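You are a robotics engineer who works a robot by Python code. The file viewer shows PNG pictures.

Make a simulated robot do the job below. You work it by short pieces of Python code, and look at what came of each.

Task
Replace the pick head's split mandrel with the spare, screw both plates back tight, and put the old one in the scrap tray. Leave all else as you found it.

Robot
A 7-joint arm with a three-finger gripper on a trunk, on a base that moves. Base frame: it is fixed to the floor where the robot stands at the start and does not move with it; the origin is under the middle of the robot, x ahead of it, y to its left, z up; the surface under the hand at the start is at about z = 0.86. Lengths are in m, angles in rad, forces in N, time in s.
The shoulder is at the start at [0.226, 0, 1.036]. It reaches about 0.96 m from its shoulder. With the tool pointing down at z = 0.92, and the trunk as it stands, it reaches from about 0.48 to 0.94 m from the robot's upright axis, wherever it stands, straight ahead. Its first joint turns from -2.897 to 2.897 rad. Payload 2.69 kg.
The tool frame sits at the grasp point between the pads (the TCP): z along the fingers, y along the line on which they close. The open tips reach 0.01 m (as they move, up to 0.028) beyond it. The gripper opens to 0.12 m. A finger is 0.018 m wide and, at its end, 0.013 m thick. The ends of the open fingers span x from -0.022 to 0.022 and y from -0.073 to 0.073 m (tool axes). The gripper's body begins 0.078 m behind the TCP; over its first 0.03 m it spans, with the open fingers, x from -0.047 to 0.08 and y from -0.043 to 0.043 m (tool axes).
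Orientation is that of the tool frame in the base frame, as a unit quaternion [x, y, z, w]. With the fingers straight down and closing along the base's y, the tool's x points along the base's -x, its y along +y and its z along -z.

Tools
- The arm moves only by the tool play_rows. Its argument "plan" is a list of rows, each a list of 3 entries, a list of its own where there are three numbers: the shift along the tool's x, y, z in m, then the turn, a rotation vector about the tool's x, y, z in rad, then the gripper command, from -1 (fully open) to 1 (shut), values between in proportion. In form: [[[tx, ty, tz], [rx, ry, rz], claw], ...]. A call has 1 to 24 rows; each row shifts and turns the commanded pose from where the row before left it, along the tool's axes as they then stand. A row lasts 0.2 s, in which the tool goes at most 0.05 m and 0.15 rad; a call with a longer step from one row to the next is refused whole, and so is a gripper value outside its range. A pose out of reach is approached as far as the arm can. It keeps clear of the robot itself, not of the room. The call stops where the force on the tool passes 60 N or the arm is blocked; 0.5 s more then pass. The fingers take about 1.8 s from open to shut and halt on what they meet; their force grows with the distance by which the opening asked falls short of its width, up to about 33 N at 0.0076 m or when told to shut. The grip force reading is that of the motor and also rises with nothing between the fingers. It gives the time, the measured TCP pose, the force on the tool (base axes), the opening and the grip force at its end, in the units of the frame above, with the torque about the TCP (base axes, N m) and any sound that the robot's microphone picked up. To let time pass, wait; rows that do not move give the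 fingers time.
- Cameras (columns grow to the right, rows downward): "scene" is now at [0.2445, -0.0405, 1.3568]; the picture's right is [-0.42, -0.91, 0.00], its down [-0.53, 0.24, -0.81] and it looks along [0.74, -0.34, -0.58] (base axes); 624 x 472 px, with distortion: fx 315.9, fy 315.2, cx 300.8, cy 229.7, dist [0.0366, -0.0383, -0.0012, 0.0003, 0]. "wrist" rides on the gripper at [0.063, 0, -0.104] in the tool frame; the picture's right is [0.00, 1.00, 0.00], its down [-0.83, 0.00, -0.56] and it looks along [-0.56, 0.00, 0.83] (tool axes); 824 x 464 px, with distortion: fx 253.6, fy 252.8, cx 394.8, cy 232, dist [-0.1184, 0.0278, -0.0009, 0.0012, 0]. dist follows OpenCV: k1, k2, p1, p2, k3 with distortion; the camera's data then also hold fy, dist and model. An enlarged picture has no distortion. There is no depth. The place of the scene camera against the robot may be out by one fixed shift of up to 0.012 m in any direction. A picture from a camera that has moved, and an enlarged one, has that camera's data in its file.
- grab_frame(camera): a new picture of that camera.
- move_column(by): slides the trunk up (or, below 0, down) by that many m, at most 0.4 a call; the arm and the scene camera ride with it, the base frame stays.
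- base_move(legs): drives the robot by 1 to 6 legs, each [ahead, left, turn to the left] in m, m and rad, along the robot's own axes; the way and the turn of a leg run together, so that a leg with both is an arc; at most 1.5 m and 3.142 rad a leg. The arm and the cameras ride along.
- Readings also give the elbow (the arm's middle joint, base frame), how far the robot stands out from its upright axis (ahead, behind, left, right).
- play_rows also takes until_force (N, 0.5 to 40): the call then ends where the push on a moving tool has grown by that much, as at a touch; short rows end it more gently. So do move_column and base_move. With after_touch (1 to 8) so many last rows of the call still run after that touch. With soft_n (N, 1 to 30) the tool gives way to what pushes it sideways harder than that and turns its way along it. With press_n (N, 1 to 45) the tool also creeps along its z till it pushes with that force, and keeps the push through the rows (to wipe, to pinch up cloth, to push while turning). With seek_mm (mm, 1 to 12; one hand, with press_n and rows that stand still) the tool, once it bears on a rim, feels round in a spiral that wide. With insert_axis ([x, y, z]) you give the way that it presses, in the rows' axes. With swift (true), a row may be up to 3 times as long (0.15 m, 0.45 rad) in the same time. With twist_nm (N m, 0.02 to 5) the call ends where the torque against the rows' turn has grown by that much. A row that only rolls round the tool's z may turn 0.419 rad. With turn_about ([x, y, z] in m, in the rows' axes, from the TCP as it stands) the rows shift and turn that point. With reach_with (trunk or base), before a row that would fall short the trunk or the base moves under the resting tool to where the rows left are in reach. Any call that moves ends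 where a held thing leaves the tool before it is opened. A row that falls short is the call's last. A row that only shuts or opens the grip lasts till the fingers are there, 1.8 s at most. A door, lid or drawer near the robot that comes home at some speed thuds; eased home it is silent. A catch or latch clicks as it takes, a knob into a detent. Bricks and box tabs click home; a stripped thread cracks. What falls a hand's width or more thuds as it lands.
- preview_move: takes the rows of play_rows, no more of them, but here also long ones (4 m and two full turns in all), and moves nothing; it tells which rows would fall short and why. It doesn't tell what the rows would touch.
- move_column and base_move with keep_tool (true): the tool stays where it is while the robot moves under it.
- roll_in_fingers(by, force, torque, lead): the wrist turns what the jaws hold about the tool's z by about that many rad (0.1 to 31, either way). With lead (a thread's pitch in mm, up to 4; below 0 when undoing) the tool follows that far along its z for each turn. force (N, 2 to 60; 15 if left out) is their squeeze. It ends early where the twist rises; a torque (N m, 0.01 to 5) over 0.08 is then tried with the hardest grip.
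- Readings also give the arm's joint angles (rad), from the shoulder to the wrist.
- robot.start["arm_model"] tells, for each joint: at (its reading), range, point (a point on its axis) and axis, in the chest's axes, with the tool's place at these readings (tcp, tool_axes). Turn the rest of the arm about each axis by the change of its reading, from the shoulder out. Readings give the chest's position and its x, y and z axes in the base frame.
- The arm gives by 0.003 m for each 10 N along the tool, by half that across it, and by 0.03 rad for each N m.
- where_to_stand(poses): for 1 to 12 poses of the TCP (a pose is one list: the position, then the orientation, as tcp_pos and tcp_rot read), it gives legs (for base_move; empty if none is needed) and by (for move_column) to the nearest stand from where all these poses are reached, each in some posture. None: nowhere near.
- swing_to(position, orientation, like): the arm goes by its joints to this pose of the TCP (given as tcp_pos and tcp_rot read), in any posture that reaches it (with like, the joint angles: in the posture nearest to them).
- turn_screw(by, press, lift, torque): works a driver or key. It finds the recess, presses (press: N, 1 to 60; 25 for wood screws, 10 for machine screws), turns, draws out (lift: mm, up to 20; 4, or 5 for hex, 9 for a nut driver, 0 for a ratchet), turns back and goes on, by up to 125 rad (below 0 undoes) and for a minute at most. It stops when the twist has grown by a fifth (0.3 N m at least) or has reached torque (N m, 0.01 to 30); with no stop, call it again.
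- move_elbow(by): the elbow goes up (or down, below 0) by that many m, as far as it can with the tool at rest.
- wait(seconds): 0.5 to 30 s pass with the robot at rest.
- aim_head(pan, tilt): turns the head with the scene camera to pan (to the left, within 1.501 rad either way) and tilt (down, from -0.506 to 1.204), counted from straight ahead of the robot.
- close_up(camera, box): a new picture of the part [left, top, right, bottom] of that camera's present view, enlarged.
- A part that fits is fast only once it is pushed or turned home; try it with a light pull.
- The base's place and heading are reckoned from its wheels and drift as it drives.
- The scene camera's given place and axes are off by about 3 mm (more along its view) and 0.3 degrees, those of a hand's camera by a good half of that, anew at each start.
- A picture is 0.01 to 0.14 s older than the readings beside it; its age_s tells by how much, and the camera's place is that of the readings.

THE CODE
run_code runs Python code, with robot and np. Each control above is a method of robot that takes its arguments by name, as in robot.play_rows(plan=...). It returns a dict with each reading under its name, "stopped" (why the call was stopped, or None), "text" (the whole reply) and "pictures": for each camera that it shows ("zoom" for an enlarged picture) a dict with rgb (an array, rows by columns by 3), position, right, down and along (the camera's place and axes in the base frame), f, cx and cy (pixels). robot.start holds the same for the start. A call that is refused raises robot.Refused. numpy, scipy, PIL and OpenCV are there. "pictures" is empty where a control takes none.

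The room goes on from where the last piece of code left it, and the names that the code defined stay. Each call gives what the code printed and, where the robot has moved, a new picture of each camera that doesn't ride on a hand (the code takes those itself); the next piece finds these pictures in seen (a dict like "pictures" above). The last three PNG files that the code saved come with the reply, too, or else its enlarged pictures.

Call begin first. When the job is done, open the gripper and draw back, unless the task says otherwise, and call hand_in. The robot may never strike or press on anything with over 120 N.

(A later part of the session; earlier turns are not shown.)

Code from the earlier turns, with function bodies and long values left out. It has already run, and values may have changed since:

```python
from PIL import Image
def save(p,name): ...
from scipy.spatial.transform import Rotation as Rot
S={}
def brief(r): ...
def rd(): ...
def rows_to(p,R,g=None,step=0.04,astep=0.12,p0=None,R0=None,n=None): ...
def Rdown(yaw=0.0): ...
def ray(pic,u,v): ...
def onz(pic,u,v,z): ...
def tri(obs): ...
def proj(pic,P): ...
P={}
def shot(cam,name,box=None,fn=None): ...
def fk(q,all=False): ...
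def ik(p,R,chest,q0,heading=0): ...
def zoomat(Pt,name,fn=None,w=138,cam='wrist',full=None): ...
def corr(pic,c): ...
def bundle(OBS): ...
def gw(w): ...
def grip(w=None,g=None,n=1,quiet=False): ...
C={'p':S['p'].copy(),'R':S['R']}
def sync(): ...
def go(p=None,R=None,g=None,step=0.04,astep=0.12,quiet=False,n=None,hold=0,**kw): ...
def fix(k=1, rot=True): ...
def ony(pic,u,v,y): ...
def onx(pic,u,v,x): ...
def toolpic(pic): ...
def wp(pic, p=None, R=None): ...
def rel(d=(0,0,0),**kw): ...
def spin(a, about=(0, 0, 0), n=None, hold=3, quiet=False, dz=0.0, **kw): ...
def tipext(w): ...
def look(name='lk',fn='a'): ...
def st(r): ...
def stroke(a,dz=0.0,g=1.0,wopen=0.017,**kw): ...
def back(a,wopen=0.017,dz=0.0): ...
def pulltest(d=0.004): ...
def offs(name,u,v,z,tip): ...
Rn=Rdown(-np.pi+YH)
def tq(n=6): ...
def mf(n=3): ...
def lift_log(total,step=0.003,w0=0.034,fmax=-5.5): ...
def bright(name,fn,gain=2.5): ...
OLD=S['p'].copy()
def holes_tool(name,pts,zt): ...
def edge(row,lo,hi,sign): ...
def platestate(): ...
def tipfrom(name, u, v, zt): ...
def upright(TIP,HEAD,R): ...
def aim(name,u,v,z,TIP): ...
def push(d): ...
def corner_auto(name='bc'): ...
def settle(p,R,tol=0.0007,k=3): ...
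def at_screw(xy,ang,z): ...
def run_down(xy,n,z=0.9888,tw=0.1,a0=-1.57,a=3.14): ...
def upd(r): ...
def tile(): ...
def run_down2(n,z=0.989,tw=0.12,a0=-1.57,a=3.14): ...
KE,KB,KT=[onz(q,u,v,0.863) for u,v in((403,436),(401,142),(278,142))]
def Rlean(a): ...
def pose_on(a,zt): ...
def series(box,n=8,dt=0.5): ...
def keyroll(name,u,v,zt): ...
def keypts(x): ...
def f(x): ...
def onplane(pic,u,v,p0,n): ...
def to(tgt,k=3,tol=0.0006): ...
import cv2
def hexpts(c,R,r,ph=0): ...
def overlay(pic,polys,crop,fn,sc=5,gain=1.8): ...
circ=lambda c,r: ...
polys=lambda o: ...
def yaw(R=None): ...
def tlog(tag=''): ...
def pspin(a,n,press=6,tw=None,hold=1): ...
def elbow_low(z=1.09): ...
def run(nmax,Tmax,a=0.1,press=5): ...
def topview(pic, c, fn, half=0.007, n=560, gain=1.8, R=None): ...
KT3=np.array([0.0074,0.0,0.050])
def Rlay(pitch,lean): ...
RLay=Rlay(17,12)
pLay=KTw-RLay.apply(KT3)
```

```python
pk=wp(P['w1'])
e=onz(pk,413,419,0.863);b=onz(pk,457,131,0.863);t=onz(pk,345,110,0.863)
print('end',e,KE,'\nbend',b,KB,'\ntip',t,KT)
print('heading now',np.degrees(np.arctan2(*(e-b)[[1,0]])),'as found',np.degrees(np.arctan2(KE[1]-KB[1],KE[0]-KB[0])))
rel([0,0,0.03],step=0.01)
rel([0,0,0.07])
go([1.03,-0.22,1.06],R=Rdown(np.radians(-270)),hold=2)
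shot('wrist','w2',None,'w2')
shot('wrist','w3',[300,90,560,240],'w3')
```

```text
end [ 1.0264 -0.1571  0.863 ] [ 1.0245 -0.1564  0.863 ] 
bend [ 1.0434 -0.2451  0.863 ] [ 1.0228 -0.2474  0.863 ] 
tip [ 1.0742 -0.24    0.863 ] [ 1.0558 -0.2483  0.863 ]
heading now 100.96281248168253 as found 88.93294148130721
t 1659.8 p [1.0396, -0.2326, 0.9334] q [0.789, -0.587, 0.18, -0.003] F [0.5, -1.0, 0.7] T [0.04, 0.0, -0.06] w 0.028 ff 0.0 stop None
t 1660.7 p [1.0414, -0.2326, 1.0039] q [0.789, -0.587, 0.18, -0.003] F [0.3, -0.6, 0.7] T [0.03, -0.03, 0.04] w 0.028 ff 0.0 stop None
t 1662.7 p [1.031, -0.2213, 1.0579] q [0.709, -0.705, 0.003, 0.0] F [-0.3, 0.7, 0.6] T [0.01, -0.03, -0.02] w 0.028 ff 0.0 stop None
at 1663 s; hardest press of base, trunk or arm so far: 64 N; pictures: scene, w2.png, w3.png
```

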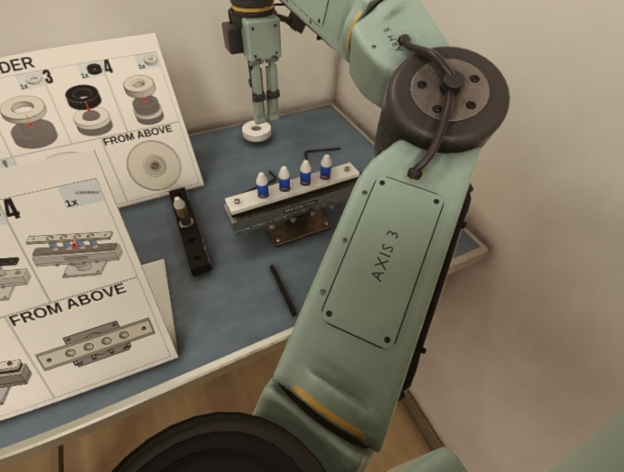

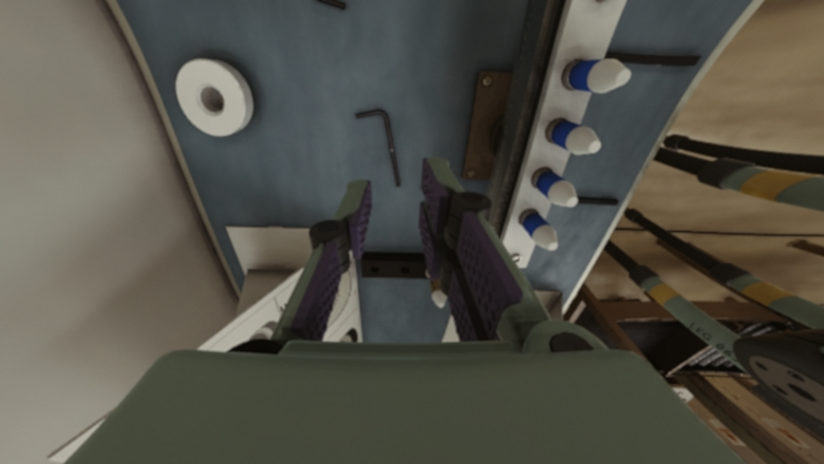

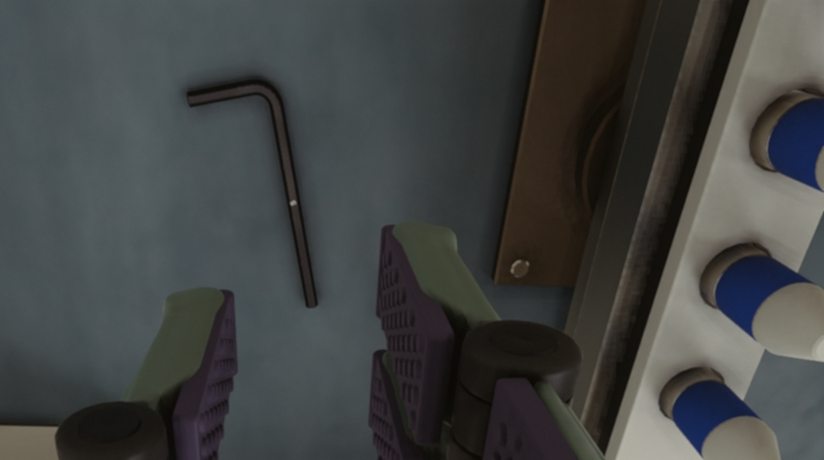

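```python
print(OLD)
OLDp=np.array([0.9711,-0.0272,0.932])
grip(0.036)
go([0.975,-0.15,1.07],R=Rn)
go([0.9711,-0.0272,1.05])
go([0.9711,-0.0272,0.995],step=0.02,hold=2,until_force=8)
print(S['r']['joint angles'],S['r']['elbow'])
look('m1','m1')
shot('scene','s2',[140,165,240,240],'s2')
```

```text
[ 0.9711 -0.0272  0.932 ]
t 1663.3 p [1.0311, -0.2213, 1.0578] q [0.709, -0.705, 0.003, 0.0] F [0.1, -0.5, -0.1] T [0.0, 0.01, -0.01] w 0.0361 ff 0.4 stop None
t 1666.3 p [0.974, -0.1488, 1.0687] q [1.0, -0.01, 0.0, 0.004] F [0.7, 0.7, 0.4] T [-0.01, 0.0, 0.02] w 0.0361 ff 0.1 stop None
t 1667.6 p [0.9724, -0.026, 1.0482] q [1.0, -0.011, 0.001, 0.004] F [-0.2, 0.0, 0.1] T [0.0, -0.03, 0.0] w 0.0361 ff 0.1 stop None
t 1670.3 p [0.9712, -0.0275, 0.9928] q [1.0, -0.011, 0.001, 0.003] F [0.1, 0.6, -0.4] T [0.0, 0.04, 0.01] w 0.0361 ff 0.0 stop None
[0.998, 1.888, -1.333, 1.759, -1.215, 1.738, 0.855] [0.7076, -0.2653, 1.1572]
at 1670 s; hardest press of base, trunk or arm so far: 64 N; pictures: scene, m1.png, s2.png
```

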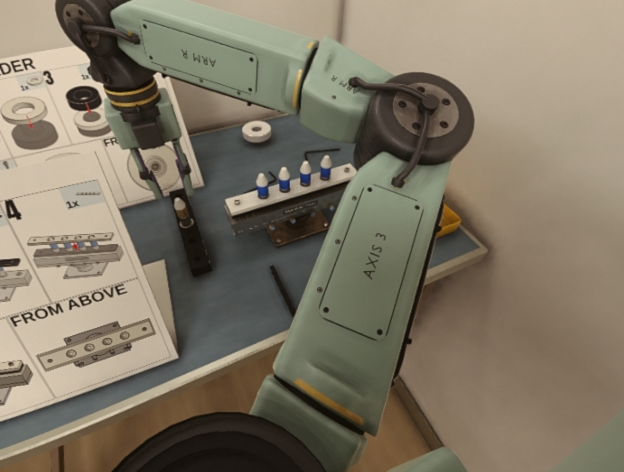

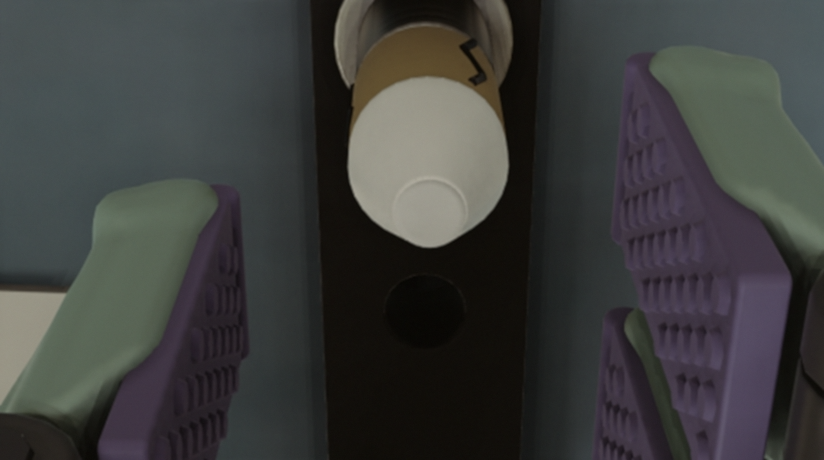

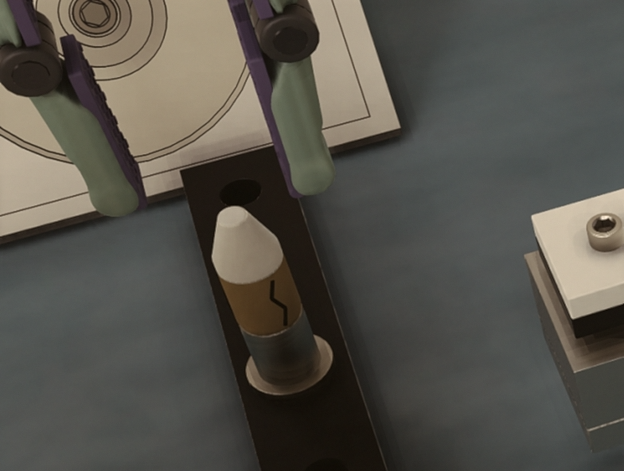

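```python
h=onz(wp(P['m1']),430,210,0.949);print('tip',h,S['R'].inv().apply(h-S['p']))
r=go(OLDp,step=0.01,hold=2,until_force=5)
to(OLDp,k=2,tol=0.001)
look('m2','m2')
```

```text
tip [ 0.9713 -0.0281  0.949 ] [-0.      0.0004  0.0438]
t 1673.4 p [0.9705, -0.0274, 0.9317] q [1.0, -0.011, 0.001, 0.003] F [-0.2, 0.1, -0.2] T [0.0, 0.0, -0.02] w 0.0361 ff 0.0 stop None
at [ 0.9705 -0.0274  0.9317] err mm [-0.6 -0.2 -0.3]
at 1673 s; hardest press of base, trunk or arm so far: 64 N; pictures: scene, m2.png
```

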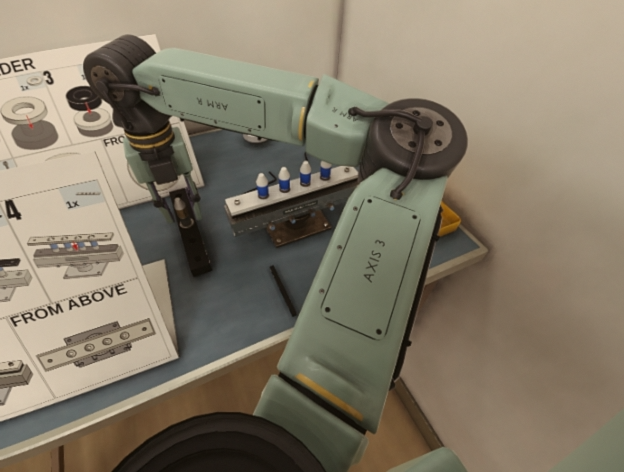

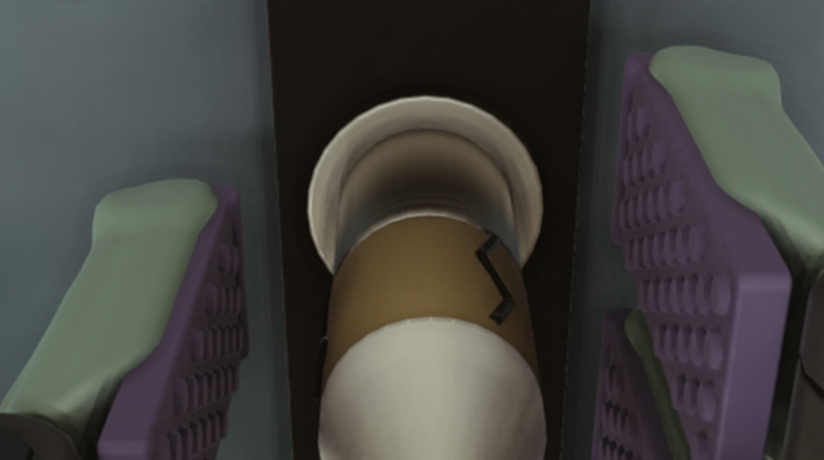

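```python
grip(0.022);grip(0.0105,n=2)
print(mf())
for i in range(6):
    r=rel([0,0,0.004],hold=1)
    if np.linalg.norm(r['contact_force'])>7: break
look('m3','m3')
shot('scene','s2',[140,165,240,240],'s2')
```

```text
t 1674.0 p [0.9705, -0.0274, 0.9316] q [1.0, -0.011, 0.0, 0.003] F [-0.1, -0.2, -0.1] T [0.01, -0.03, -0.01] w 0.0222 ff 0.1 stop None
t 1675.2 p [0.9705, -0.0274, 0.9316] q [1.0, -0.011, 0.0, 0.003] F [0.3, -0.3, 0.4] T [0.02, -0.01, -0.05] w 0.0182 ff 33.2 stop None
[-0.04  0.56  0.05]
t 1676.7 p [0.9711, -0.0288, 0.9351] q [1.0, -0.011, -0.001, 0.003] F [-0.2, -0.7, -1.4] T [-0.03, 0.07, 0.0] w 0.0182 ff 32.4 stop None
t 1677.2 p [0.9705, -0.0275, 0.9385] q [1.0, -0.011, 0.0, 0.003] F [0.4, -0.8, -0.9] T [-0.01, 0.06, -0.02] w 0.0182 ff 33.2 stop None
t 1677.8 p [0.971, -0.0282, 0.9425] q [1.0, -0.01, 0.0, 0.004] F [-1.0, 0.0, -0.6] T [0.0, 0.05, -0.02] w 0.0182 ff 32.7 stop None
t 1678.4 p [0.9706, -0.0277, 0.9461] q [1.0, -0.01, 0.0, 0.004] F [-0.1, 0.1, -1.4] T [-0.04, -0.02, -0.01] w 0.0182 ff 32.7 stop None
t 1679.0 p [0.971, -0.0272, 0.9507] q [1.0, -0.01, 0.0, 0.004] F [0.7, 0.0, -0.5] T [-0.04, 0.03, 0.0] w 0.0182 ff 33.0 stop None
t 1679.5 p [0.9721, -0.0284, 0.9551] q [1.0, -0.01, 0.0, 0.004] F [-0.4, -0.2, -0.7] T [-0.01, 0.0, -0.01] w 0.0182 ff 33.1 stop None
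at 1680 s; hardest press of base, trunk or arm so far: 64 N; pictures: scene, m3.png, s2.png
```

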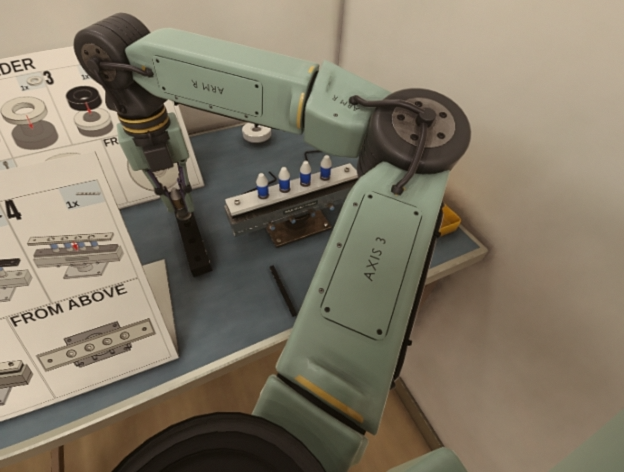

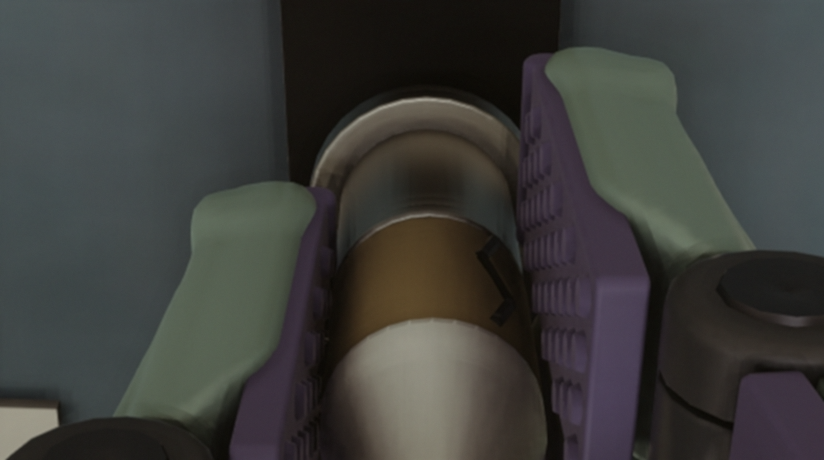

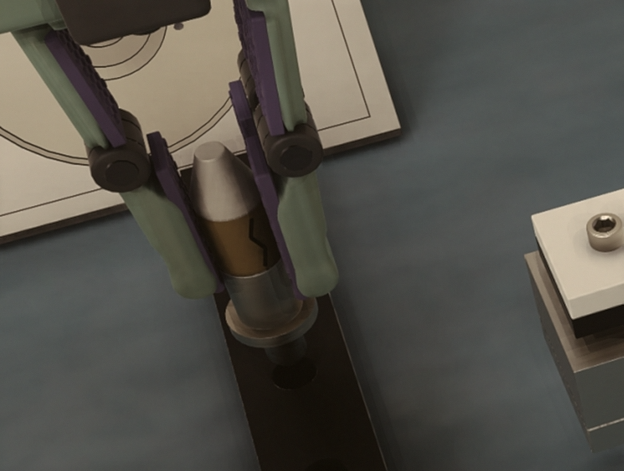

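```python
go([0.9711,-0.03,1.02],step=0.03)
go([0.975,-0.08,1.10],step=0.03)
go([0.96,-0.33,1.10],step=0.03)
go([0.83,-0.43,1.09],step=0.03)
go([0.82,-0.44,1.02],step=0.02,hold=2)
print(S['r']['joint angles'],S['r']['elbow'],S['r']['stands out'])
shot('wrist','w1',None,'w1')
shot('scene','s2',[360,150,490,250],'s2')
```

```text
t 1680.6 p [0.9726, -0.0305, 1.0188] q [1.0, -0.01, -0.001, 0.004] F [-0.5, 0.6, -0.9] T [0.02, 0.01, 0.01] w 0.0182 ff 32.9 stop None
t 1681.9 p [0.9773, -0.0784, 1.0995] q [1.0, -0.011, 0.001, 0.002] F [0.3, 0.2, -0.4] T [0.01, 0.0, -0.02] w 0.0182 ff 32.4 stop None
t 1684.2 p [0.9597, -0.3291, 1.0996] q [1.0, -0.011, 0.0, 0.003] F [-0.1, -0.5, -0.9] T [0.0, 0.0, -0.01] w 0.0182 ff 32.6 stop None
t 1686.1 p [0.829, -0.431, 1.0888] q [1.0, -0.01, -0.003, 0.001] F [1.7, -0.5, -0.2] T [0.0, 0.04, 0.02] w 0.0182 ff 32.9 stop None
t 1687.3 p [0.8197, -0.4384, 1.0207] q [1.0, -0.011, -0.002, 0.001] F [0.2, 0.9, -0.3] T [0.02, -0.03, -0.01] w 0.0182 ff 32.5 stop None
[1.698, 1.869, -1.326, 1.436, -1.3, 1.847, -0.162] [0.4857, -0.345, 1.1494] [0.635, 0.306, 0.306, 0.484]
at 1687 s; hardest press of base, trunk or arm so far: 64 N; pictures: scene, w1.png, s2.png
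```

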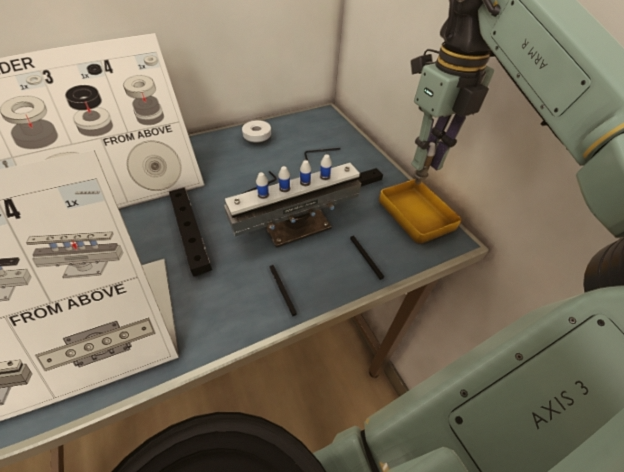

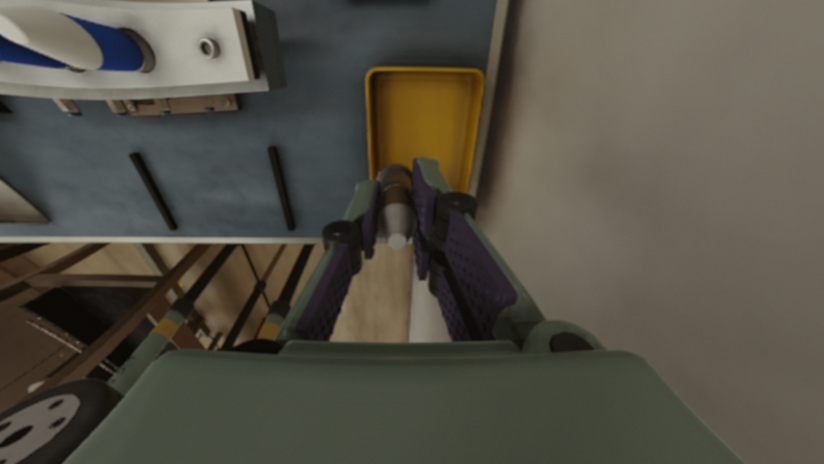

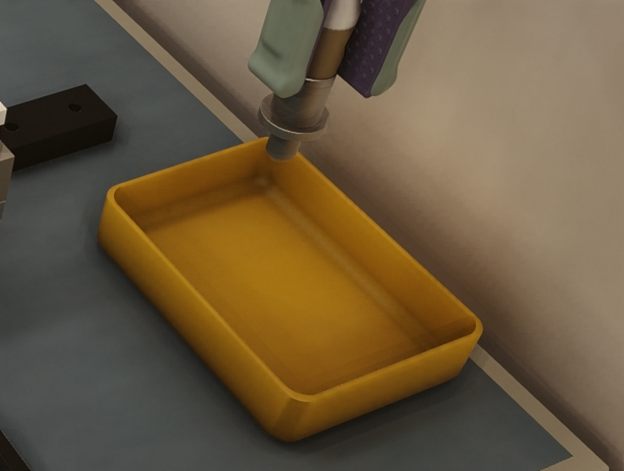

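```python
pk=wp(P['w1'])
for uv in [(366,68),(484,69),(369,178),(468,190)]: print('wrist',uv,onz(pk,*uv,0.887))
for uv in [(108,187),(274,133),(486,328),(298,406)]: print('scene',uv,onz(P['s2'],*uv,0.887))
print('table edge',onz(pk,508,5,0.86),onz(pk,478,200,0.86))
MB=np.array([0,0,0.0655])
hdg=np.radians(172)
uu=np.array([np.cos(hdg),np.sin(hdg),0]);vv=np.cross([0,0,1.],uu)
RT=Rot.from_rotvec(vv*np.radians(42))*Rdown(hdg-2*np.pi)
B=np.array([0.850,-0.466,0.868])
pT=B-RT.apply(MB);print(pT,RT.apply([0,0,-1]))
for nm,pt in [('flange low',[-0.013,0,0.049]),('dbl corner',[-0.022,0.035,0.028]),('single',[-0.009,-0.035,0.028]),('body',[-0.047,0.043,-0.078]),('wrist',[0,0,-0.3])]: print(nm,pT+RT.apply(pt))
print(robot.preview_move(plan=rows_to(pT+[0,0,0.1],RT,None,0.04,0.12,C['p'],C['R'],None)+rows_to(pT,RT,None,0.04,0.12,pT+[0,0,0.1],RT,None))['text'])
```

```text
wrist (366, 68) [ 0.8851 -0.4156  0.887 ]
wrist (484, 69) [ 0.8835 -0.5123  0.887 ]
wrist (369, 178) [ 0.7887 -0.4114  0.887 ]
wrist (468, 190) [ 0.7736 -0.5119  0.887 ]
scene (108, 187) [ 0.8875 -0.4104  0.887 ]
scene (274, 133) [ 0.8854 -0.5025  0.887 ]
scene (486, 328) [ 0.7479 -0.5002  0.887 ]
scene (298, 406) [ 0.748  -0.4025  0.887 ]
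table edge [ 0.9324 -0.5347  0.86  ] [ 0.7482 -0.5339  0.86  ]
[ 0.8066 -0.4599  0.9167] [-0.6626  0.0931  0.7431]
flange low [ 0.8295 -0.4631  0.8716]
dbl corner [ 0.8041 -0.4949  0.8811]
single [ 0.8234 -0.4269  0.8898]
body [ 0.7143 -0.4904  0.9432]
wrist [ 0.6078 -0.432   1.1396]
every row is in reach
at 1687 s; hardest press of base, trunk or arm so far: 64 N; pictures: scene
```

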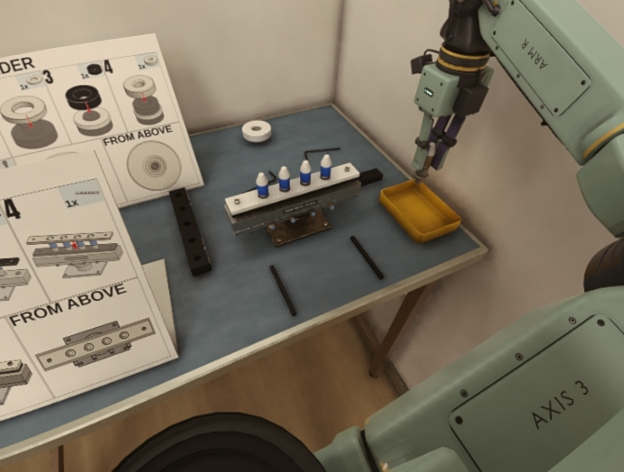

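```python
hdg=np.radians(4)
uu=np.array([np.cos(hdg),np.sin(hdg),0]);vv=np.cross([0,0,1.],uu)
RT=Rot.from_rotvec(vv*np.radians(40))*Rdown(hdg-np.pi)
B=np.array([0.783,-0.464,0.868])
pT=B-RT.apply(MB);print(pT,RT.apply([0,0,-1]),RT.apply([1,0,0]))
for nm,pt in [('flange low',[0.013,0,0.049]),('dbl corner',[0.022,0.033,0.028]),('single',[0.009,-0.033,0.028]),('body',[0.08,0.043,-0.078]),('cam',[0.09,0,-0.085]),('wrist',[0,0,-0.3])]: print(nm,pT+RT.apply(pt))
pr=robot.preview_move(plan=rows_to(pT+[0,0,0.1],RT,None,0.04,0.12,C['p'],C['R'],None)+rows_to(pT,RT,None,0.04,0.12,pT+[0,0,0.1],RT,None))['text'];print(pr)
if pr.startswith('every'):
    go(pT+[0,0.01,0.1],R=RT,astep=0.08)
    go(pT+[0,0,0.04],step=0.02,hold=2,until_force=5)
print(S['r']['joint angles'],S['r']['elbow'],S['r']['stands out'])
shot('wrist','w1',None,'w1')
shot('scene','s2',[340,120,500,240],'s2')
```

```text
[ 0.825  -0.4611  0.9182] [0.6412 0.0448 0.766 ] [ 0.7642  0.0534 -0.6428]
flange low [ 0.8035 -0.4626  0.8723]
dbl corner [ 0.8262 -0.4941  0.8826]
single [ 0.8116 -0.4289  0.8909]
body [ 0.9391 -0.4962  0.9265]
cam [ 0.9483 -0.4524  0.9254]
wrist [ 1.0174 -0.4476  1.148 ]
would fall short: row 4, 5, 6 (row 4: the arm would meet the robot's body; short by 0.003 m and 0.122 rad; another posture of the arm reaches the last pose; with reach_with the robot looks for a place from which the rows are in reach)
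[1.698, 1.869, -1.326, 1.436, -1.3, 1.847, -0.162] [0.4857, -0.345, 1.1494] [0.635, 0.306, 0.306, 0.484]
at 1687 s; hardest press of base, trunk or arm so far: 64 N; pictures: scene, w1.png, s2.png
```

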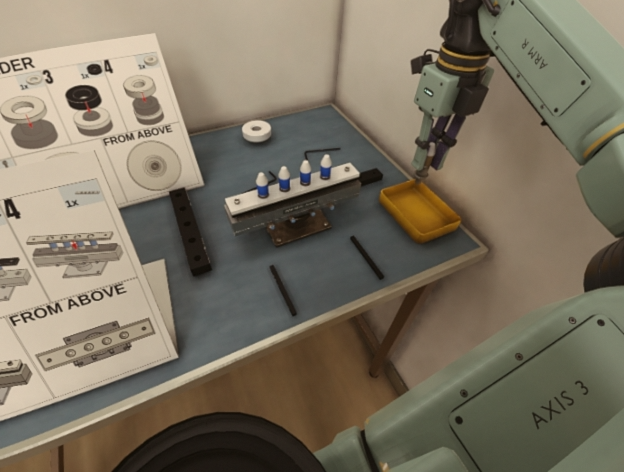

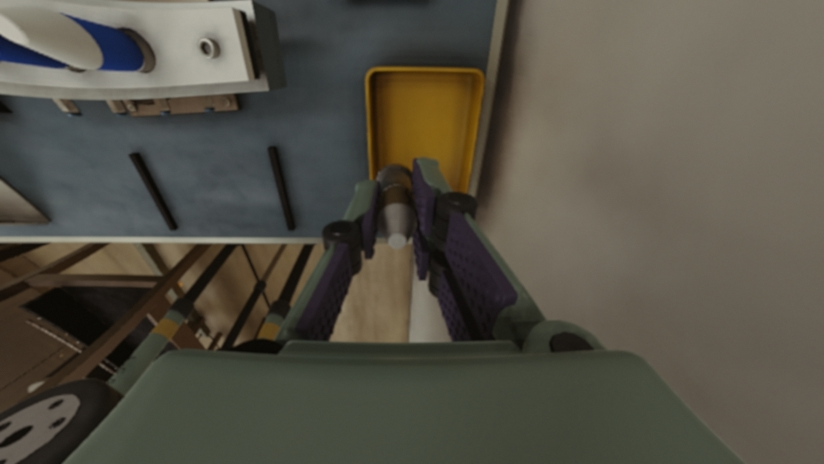

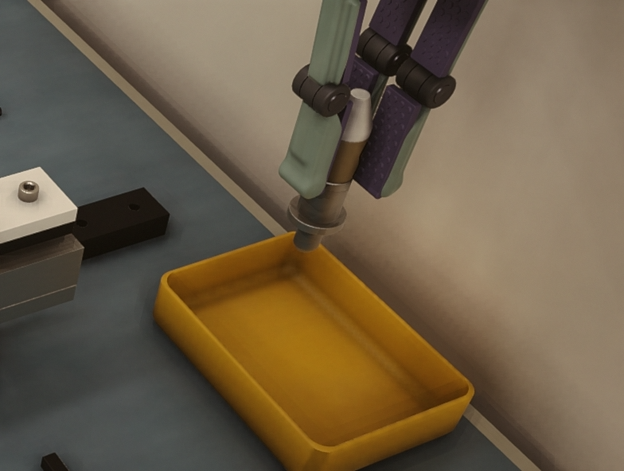

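```python
hdg=np.radians(172)
uu=np.array([np.cos(hdg),np.sin(hdg),0]);vv=np.cross([0,0,1.],uu)
def RTf(p): return Rot.from_rotvec(vv*np.radians(p))*Rdown(hdg-2*np.pi)
RT=RTf(42)
B=np.array([0.850,-0.466,0.868])
pT=B-RT.apply(MB)
def rep(): print(S['r']['joint angles'],S['r']['elbow'],S['r']['stands out'],[l for l in S['r']['text'].split('\n') if 'leant' in l or 'sound' in l or 'heard' in l])
go([0.815,-0.445,1.01],R=RTf(21),astep=0.06,hold=1);rep()
if not S['r']['stopped']:
    go(pT+[0,0.005,0.07],R=RT,astep=0.06,hold=1);rep()
shot('wrist','w1',None,'w1')
shot('scene','s2',[360,140,520,260],'s2')
```

```text
t 1689.1 p [0.8156, -0.446, 1.011] q [0.981, -0.071, 0.183, 0.013] F [-0.2, 0.4, 0.0] T [0.0, 0.0, 0.03] w 0.0182 ff 32.7 stop None
[1.923, 1.719, -1.201, 1.688, -1.361, 1.548, -0.023] [0.4059, -0.3467, 1.1043] [0.584, 0.306, 0.306, 0.489] []
t 1691.3 p [0.8059, -0.4571, 0.9859] q [0.931, -0.064, 0.358, 0.029] F [-0.1, -0.5, -0.9] T [-0.02, 0.01, 0.0] w 0.0182 ff 33.1 stop None
[2.082, 1.41, -1.101, 1.894, -1.527, 1.332, -0.08] [0.3503, -0.3279, 0.9929] [0.568, 0.306, 0.306, 0.494] []
at 1691 s; hardest press of base, trunk or arm so far: 64 N; pictures: scene, w1.png, s2.png
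```

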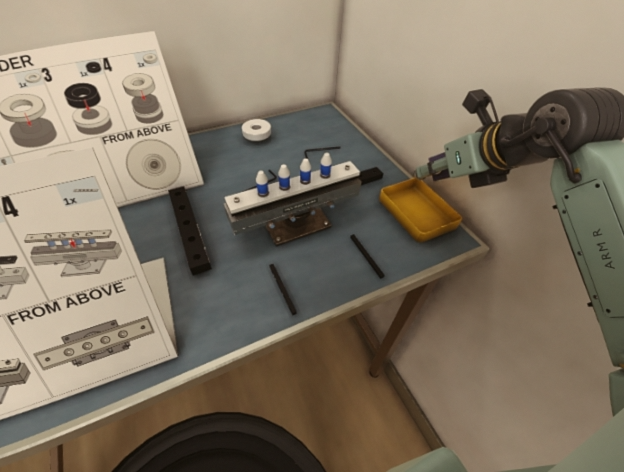

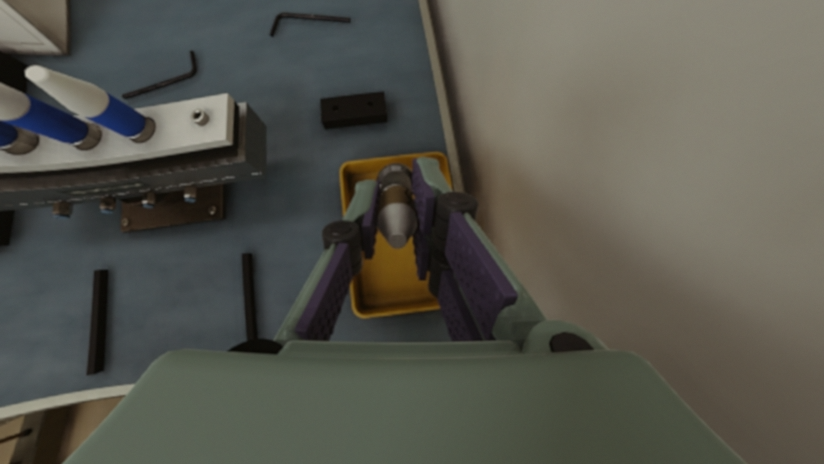

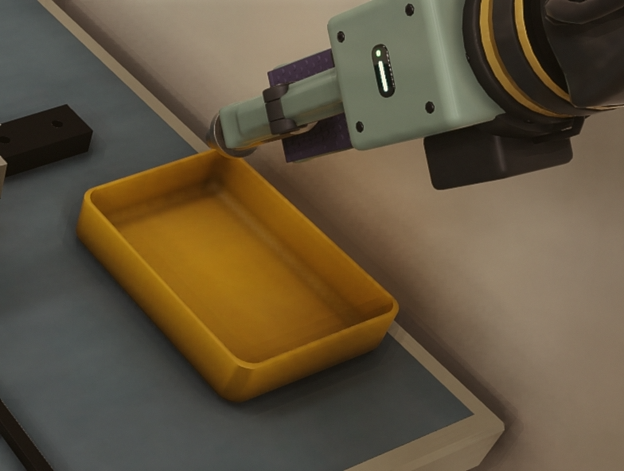

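```python
r=go(pT+[0,0,0.025],step=0.015,until_force=4);rep()
if not r['stopped']:
    r=go(pT+[0,0,-0.006],step=0.002,until_force=2.5);rep()
print(mf(),S['p'],'stem',S['p']+S['R'].apply(MB))
shot('wrist','w1',[270,100,530,330],'w1')
shot('scene','s2',[360,150,490,250],'s2')
```

```text
t 1693.5 p [0.8066, -0.4614, 0.9411] q [0.931, -0.064, 0.357, 0.027] F [-0.6, 0.3, -1.8] T [-0.02, 0.0, -0.01] w 0.0182 ff 33.0 stop None
[2.089, 1.299, -1.136, 1.913, -1.623, 1.333, -0.115] [0.3514, -0.3204, 0.9541] [0.568, 0.306, 0.306, 0.499] []
t 1697.0 p [0.8066, -0.4611, 0.9175] q [0.931, -0.064, 0.357, 0.028] F [0.0, 0.1, 0.0] T [-0.01, -0.01, 0.02] w 0.0182 ff 32.9 stop stopped in row 15: the force on the tool changed by as much as was asked; the commanded pose now lies on the row's line, as far along as the tool got
[2.091, 1.22, -1.148, 1.927, -1.688, 1.344, -0.14] [0.3556, -0.3123, 0.9267] [0.568, 0.306, 0.306, 0.499] []
[-0.24 -0.04 -0.02] [ 0.8067 -0.4611  0.9175] stem [ 0.85   -0.4675  0.8688]
at 1698 s; hardest press of base, trunk or arm so far: 64 N; pictures: scene, w1.png, s2.png
```

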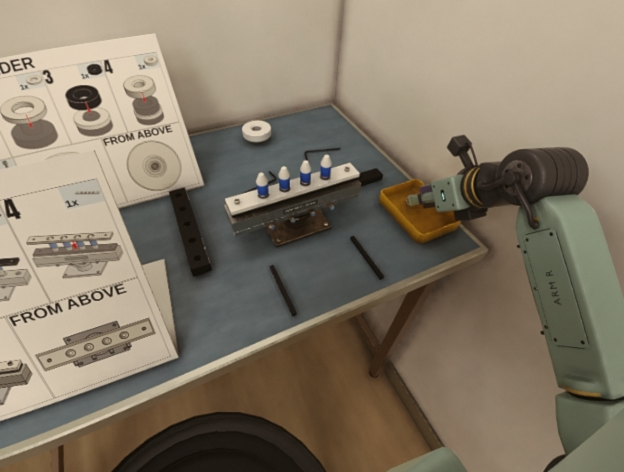

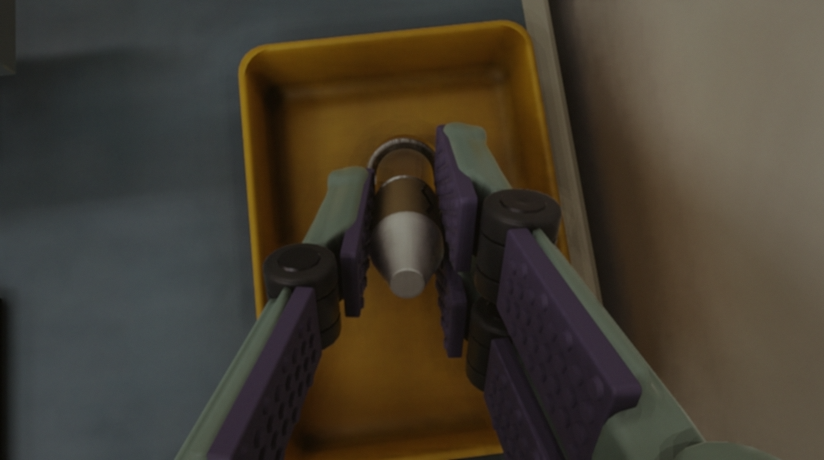

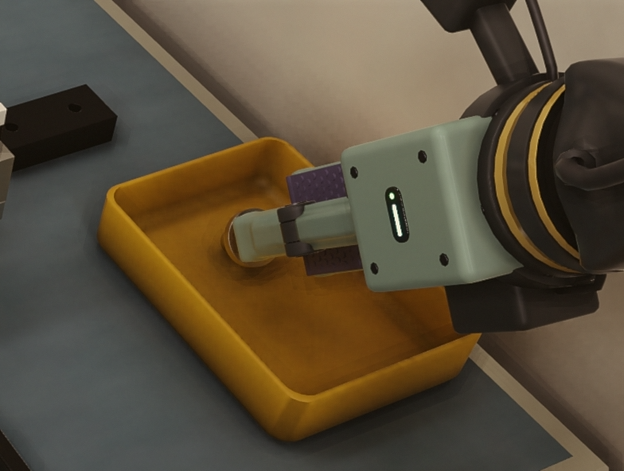

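```python
for w in (0.015,0.0195,0.024,0.030):
    grip(w,n=3);rep()
upd(robot.wait(seconds=1.5))
shot('wrist','w1',[270,100,530,330],'w1')
shot('scene','s2',[360,150,490,250],'s2')
```

```text
t 1698.5 p [0.8067, -0.4611, 0.9175] q [0.931, -0.064, 0.357, 0.028] F [0.3, 0.0, 0.1] T [0.01, -0.03, 0.01] w 0.0182 ff 12.0 stop None
[2.091, 1.22, -1.148, 1.927, -1.688, 1.344, -0.14] [0.3556, -0.3123, 0.9267] [0.568, 0.306, 0.306, 0.499] []
t 1699.4 p [0.8067, -0.4611, 0.9175] q [0.932, -0.063, 0.357, 0.028] F [-0.6, 1.1, -0.2] T [0.0, 0.02, 0.02] w 0.0196 ff 0.3 stop None
[2.091, 1.22, -1.148, 1.927, -1.688, 1.344, -0.14] [0.3556, -0.3123, 0.9267] [0.568, 0.306, 0.306, 0.499] []
t 1700.2 p [0.8067, -0.4611, 0.9174] q [0.932, -0.063, 0.357, 0.028] F [-1.4, 0.0, -0.7] T [-0.02, 0.0, -0.02] w 0.0235 ff 0.0 stop None
[2.091, 1.22, -1.148, 1.927, -1.688, 1.344, -0.14] [0.3556, -0.3123, 0.9267] [0.568, 0.306, 0.306, 0.499] []
t 1701.2 p [0.8067, -0.4611, 0.9174] q [0.932, -0.063, 0.357, 0.028] F [-0.5, 0.4, -0.6] T [-0.01, 0.0, -0.01] w 0.0294 ff 0.0 stop None
[2.091, 1.22, -1.148, 1.927, -1.688, 1.344, -0.14] [0.3556, -0.3123, 0.9267] [0.567, 0.306, 0.306, 0.499] []
at 1703 s; hardest press of base, trunk or arm so far: 64 N; pictures: scene, w1.png, s2.png
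```

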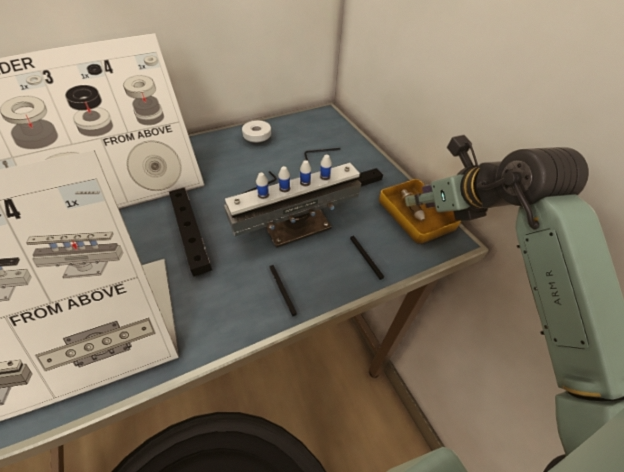

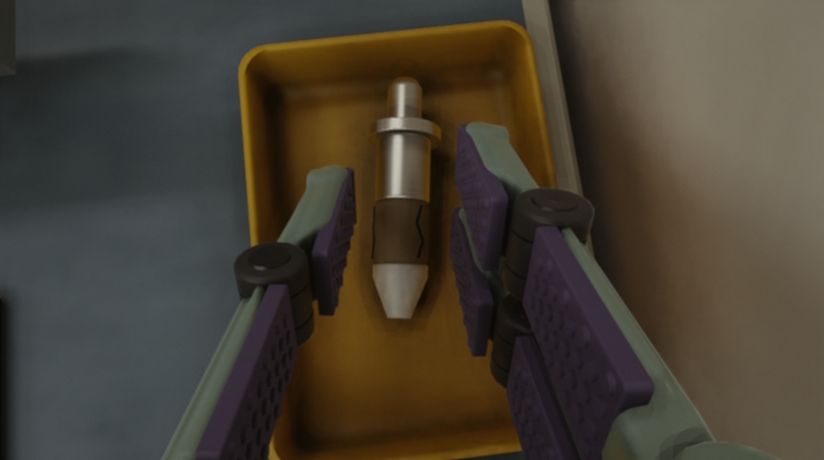

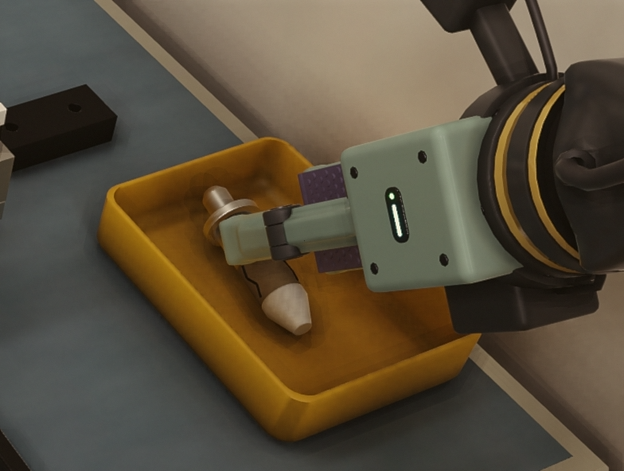

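```python
rel([0,0,0.05],step=0.015);rep()
go([0.79,-0.42,1.04],step=0.03);rep()
go([0.76,-0.33,1.10],R=RTf(30),astep=0.06,hold=2);rep()
shot('wrist','w1',None,'w1')
shot('scene','s2',[215,130,375,250],'s2')
shot('scene','s5',[360,150,490,250],'s5')
```

```text
t 1704.1 p [0.8055, -0.4622, 0.9659] q [0.932, -0.063, 0.357, 0.028] F [0.2, 0.6, -0.3] T [-0.01, 0.02, 0.01] w 0.0294 ff 0.2 stop None
[2.058, 1.304, -1.072, 1.897, -1.614, 1.391, -0.106] [0.3587, -0.3268, 0.9581] [0.567, 0.306, 0.306, 0.499] []
t 1705.2 p [0.7903, -0.4218, 1.0408] q [0.931, -0.064, 0.357, 0.029] F [0.3, 0.4, 0.0] T [-0.01, -0.01, -0.02] w 0.0294 ff 0.0 stop None
[2.066, 1.415, -0.951, 1.963, -1.497, 1.468, 0.014] [0.3516, -0.3298, 0.998] [0.551, 0.306, 0.306, 0.459] []
t 1706.5 p [0.7598, -0.3312, 1.0995] q [0.963, -0.068, 0.259, 0.018] F [0.2, -0.7, -0.4] T [0.02, -0.02, 0.0] w 0.0294 ff 0.1 stop None
[2.053, 1.644, -0.831, 2.033, -1.26, 1.672, 0.25] [0.3542, -0.3287, 1.0849] [0.519, 0.306, 0.306, 0.403] []
at 1706 s; hardest press of base, trunk or arm so far: 64 N; pictures: scene, w1.png, s2.png, s5.png
```

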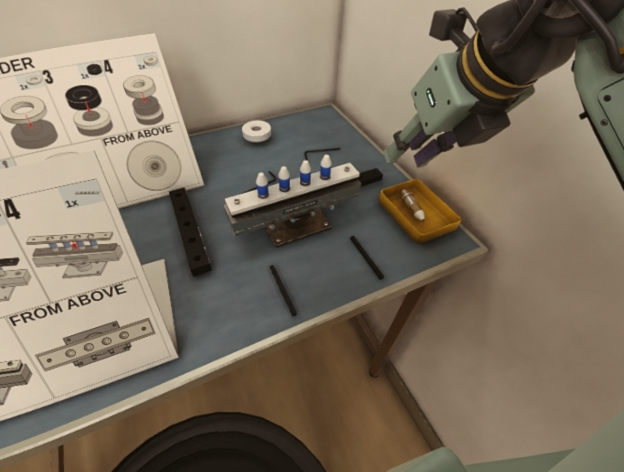

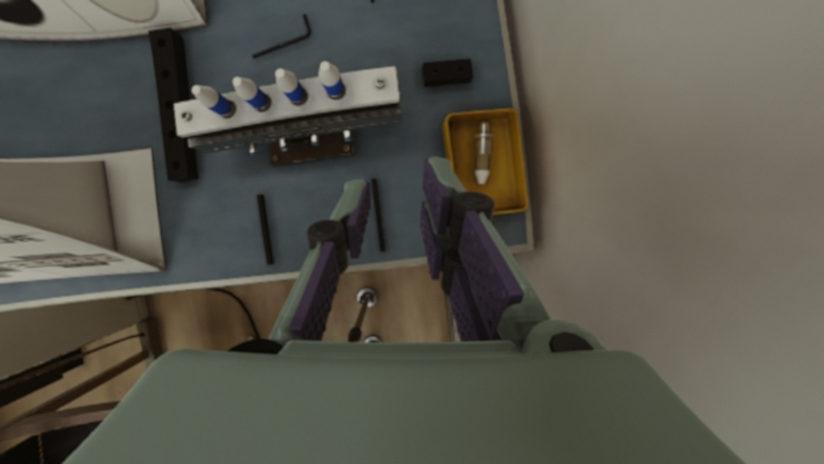

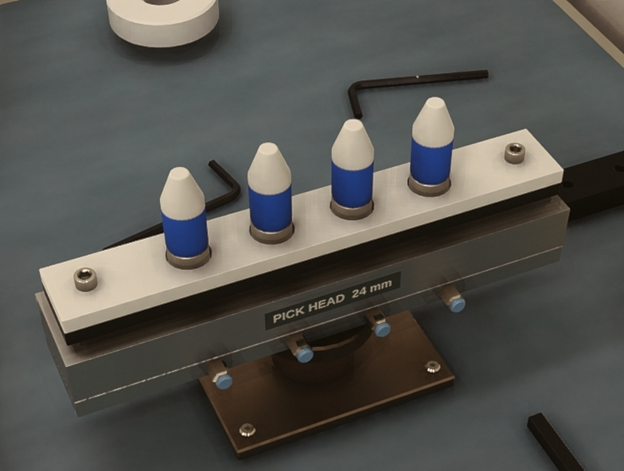

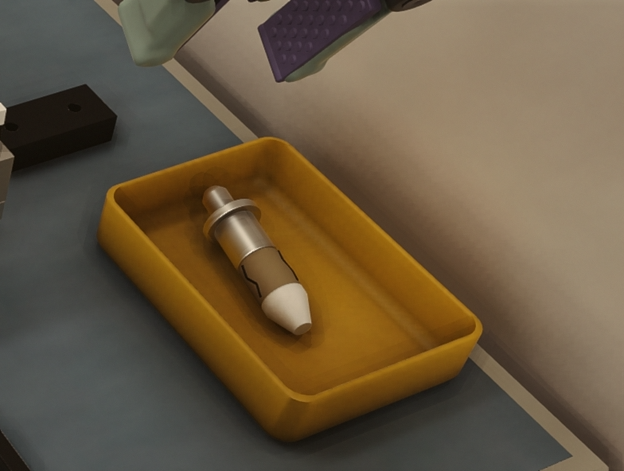

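```python
print(list(P.keys())[:40])
for k in list(P.keys())[:25]:
    print(k,P[k]['rgb'].shape,np.round(P[k]['position'],3),np.round(P[k]['along'],2),round(P[k]['f']))
tips=np.array([[180,173],[267,148],[352,125],[435,102]],float)
A=np.polyfit(tips[:,0],tips[:,1],1);print('tip line residual px',tips[:,1]-np.polyval(A,tips[:,0]))
for uv in tips: print(onx(P['s2'],*uv,0.9012))
Image.fromarray(robot.start['pictures']['scene']['rgb']).save('o1.png')
```

```text
['a', 'b', 'c', 's0', 'w0', 'w0z', 's1z', 'w1', 'k1a', 'k2a', 'w2', 'v1L', 'v1R', 'v1S', 'w3', 'v2L', 'v2R', 'v2M', 'v2E', 'w4', 'v3L', 'v3R', 'v3S', 'w5', 'v4L', 'v4R', 'v4S', 'w6', 'v5L', 'v5R', 'v5H', 'w7', 'k1b', 'k2b', 'g1', 'g2z', 's2', 't1', 't1z', 't2z']
a (471, 624, 3) [ 0.503 -0.037  1.336] [ 0.6  -0.29 -0.75] 1644
b (471, 624, 3) [ 0.503 -0.037  1.339] [ 0.6  -0.29 -0.75] 1356
c (471, 624, 3) [ 0.503 -0.037  1.338] [ 0.6  -0.29 -0.75] 2295
s0 (472, 624, 3) [ 0.245 -0.037  1.355] [ 0.73 -0.31 -0.6 ] 316
w0 (464, 824, 3) [ 0.658 -0.155  1.237] [ 0.55  0.01 -0.83] 254
w0z (460, 824, 3) [ 0.658 -0.155  1.237] [ 0.55  0.01 -0.83] 679
s1z (471, 624, 3) [ 0.245 -0.037  1.355] [ 0.73 -0.31 -0.6 ] 990
w1 (464, 824, 3) [ 0.761 -0.33   1.223] [-0.07  0.01 -1.  ] 254
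k1a (460, 824, 3) [ 0.927 -0.15   1.235] [ 0.55  0.   -0.83] 1820
k2a (460, 824, 3) [ 0.927 -0.15   1.235] [ 0.55  0.   -0.83] 1770
w2 (464, 824, 3) [ 1.03  -0.284  1.163] [-0.    0.55 -0.83] 254
v1L (460, 824, 3) [ 0.837 -0.199  1.175] [ 0.56 -0.   -0.83] 1357
v1R (460, 824, 3) [ 0.837 -0.199  1.175] [ 0.56 -0.   -0.83] 1311
v1S (460, 824, 3) [ 0.837 -0.199  1.175] [ 0.56 -0.   -0.83] 1231
w3 (460, 824, 3) [ 1.03  -0.284  1.163] [-0.    0.55 -0.83] 715
v2L (460, 824, 3) [ 0.902 -0.109  1.177] [ 0.   -0.56 -0.83] 1348
v2R (460, 824, 3) [ 0.902 -0.109  1.177] [ 0.   -0.56 -0.83] 1450
v2M (460, 824, 3) [ 0.902 -0.109  1.177] [ 0.   -0.56 -0.83] 1442
v2E (460, 824, 3) [ 0.902 -0.109  1.177] [ 0.   -0.56 -0.83] 1298
w4 (464, 824, 3) [ 0.962 -0.211  1.173] [-0.56 -0.01 -0.83] 254
v3L (460, 824, 3) [ 0.962 -0.211  1.173] [-0.56 -0.01 -0.83] 1350
v3R (460, 824, 3) [ 0.962 -0.211  1.173] [-0.56 -0.01 -0.83] 1369
v3S (460, 824, 3) [ 0.962 -0.211  1.173] [-0.56 -0.01 -0.83] 1262
w5 (464, 824, 3) [ 0.981 -0.099  1.155] [-0.56 -0.01 -0.83] 254
v4L (460, 824, 3) [ 0.981 -0.099  1.155] [-0.56 -0.01 -0.83] 1432
tip line residual px [ 0.3192 -0.5234  0.0787  0.1255]
[ 0.9012 -0.1561  1.0072]
[ 0.9012 -0.1958  1.0069]
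[ 0.9012 -0.2365  1.006 ]
[ 0.9012 -0.278   1.0052]
at 1706 s; hardest press of base, trunk or arm so far: 64 N; pictures: o1.png
```

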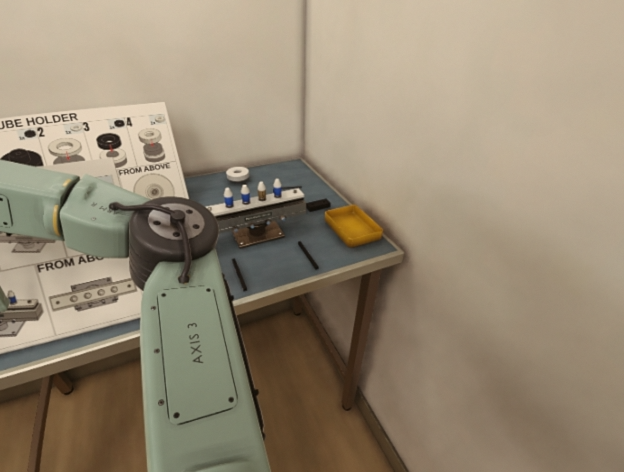

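```python
def ortho(pic,z=0.8605,x0=0.68,x1=1.26,y0=-0.56,y1=0.08,res=0.001):
    xs=np.arange(x1,x0,-res);ys=np.arange(y1,y0,-res)
    X,Y=np.meshgrid(xs,ys,indexing='ij');Pw=np.stack([X,Y,np.full_like(X,z)],-1)-np.array(pic['position'])
    xc=Pw@np.array(pic['right']);yc=Pw@np.array(pic['down']);zc=Pw@np.array(pic['along'])
    a=xc/zc;b=yc/zc;d=pic.get('dist')
    if d is not None and len(d):
        r2=a*a+b*b;k=1+d[0]*r2+d[1]*r2*r2
        a,b=a*k+2*d[2]*a*b+d[3]*(r2+2*a*a),b*k+d[2]*(r2+2*b*b)+2*d[3]*a*b
    return cv2.remap(pic['rgb'],np.float32(a*pic['f']+pic['cx']),np.float32(b*pic.get('fy',pic['f'])+pic['cy']),cv2.INTER_CUBIC)
grip(g=-1.0,n=1)
go([0.74,-0.25,1.12],R=RTf(36),astep=0.06,hold=2);rep()
shot('wrist','f1',None,'f1')
a=ortho(P['w0']);b=ortho(P['f1'])
Image.fromarray(np.hstack([a,b])).save('o1.png')
zoomat(np.array([0.89,-0.227,0.96]),'f2','f2',w=300)
```

```text
t 1708.0 p [0.7598, -0.3309, 1.0995] q [0.964, -0.068, 0.257, 0.018] F [0.4, 0.3, -0.3] T [-0.02, -0.02, 0.01] w 0.12 ff 0.1 stop None
t 1709.3 p [0.7399, -0.2492, 1.1199] q [0.949, -0.067, 0.307, 0.022] F [-0.7, 0.6, -0.4] T [0.03, 0.03, -0.01] w 0.12 ff 0.0 stop None
[2.065, 1.602, -0.648, 2.25, -1.189, 1.669, 0.464] [0.3454, -0.325, 1.0707] [0.493, 0.306, 0.306, 0.4] []
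at 1709 s; hardest press of base, trunk or arm so far: 64 N; pictures: scene, f1.png, o1.png, f2.png
```

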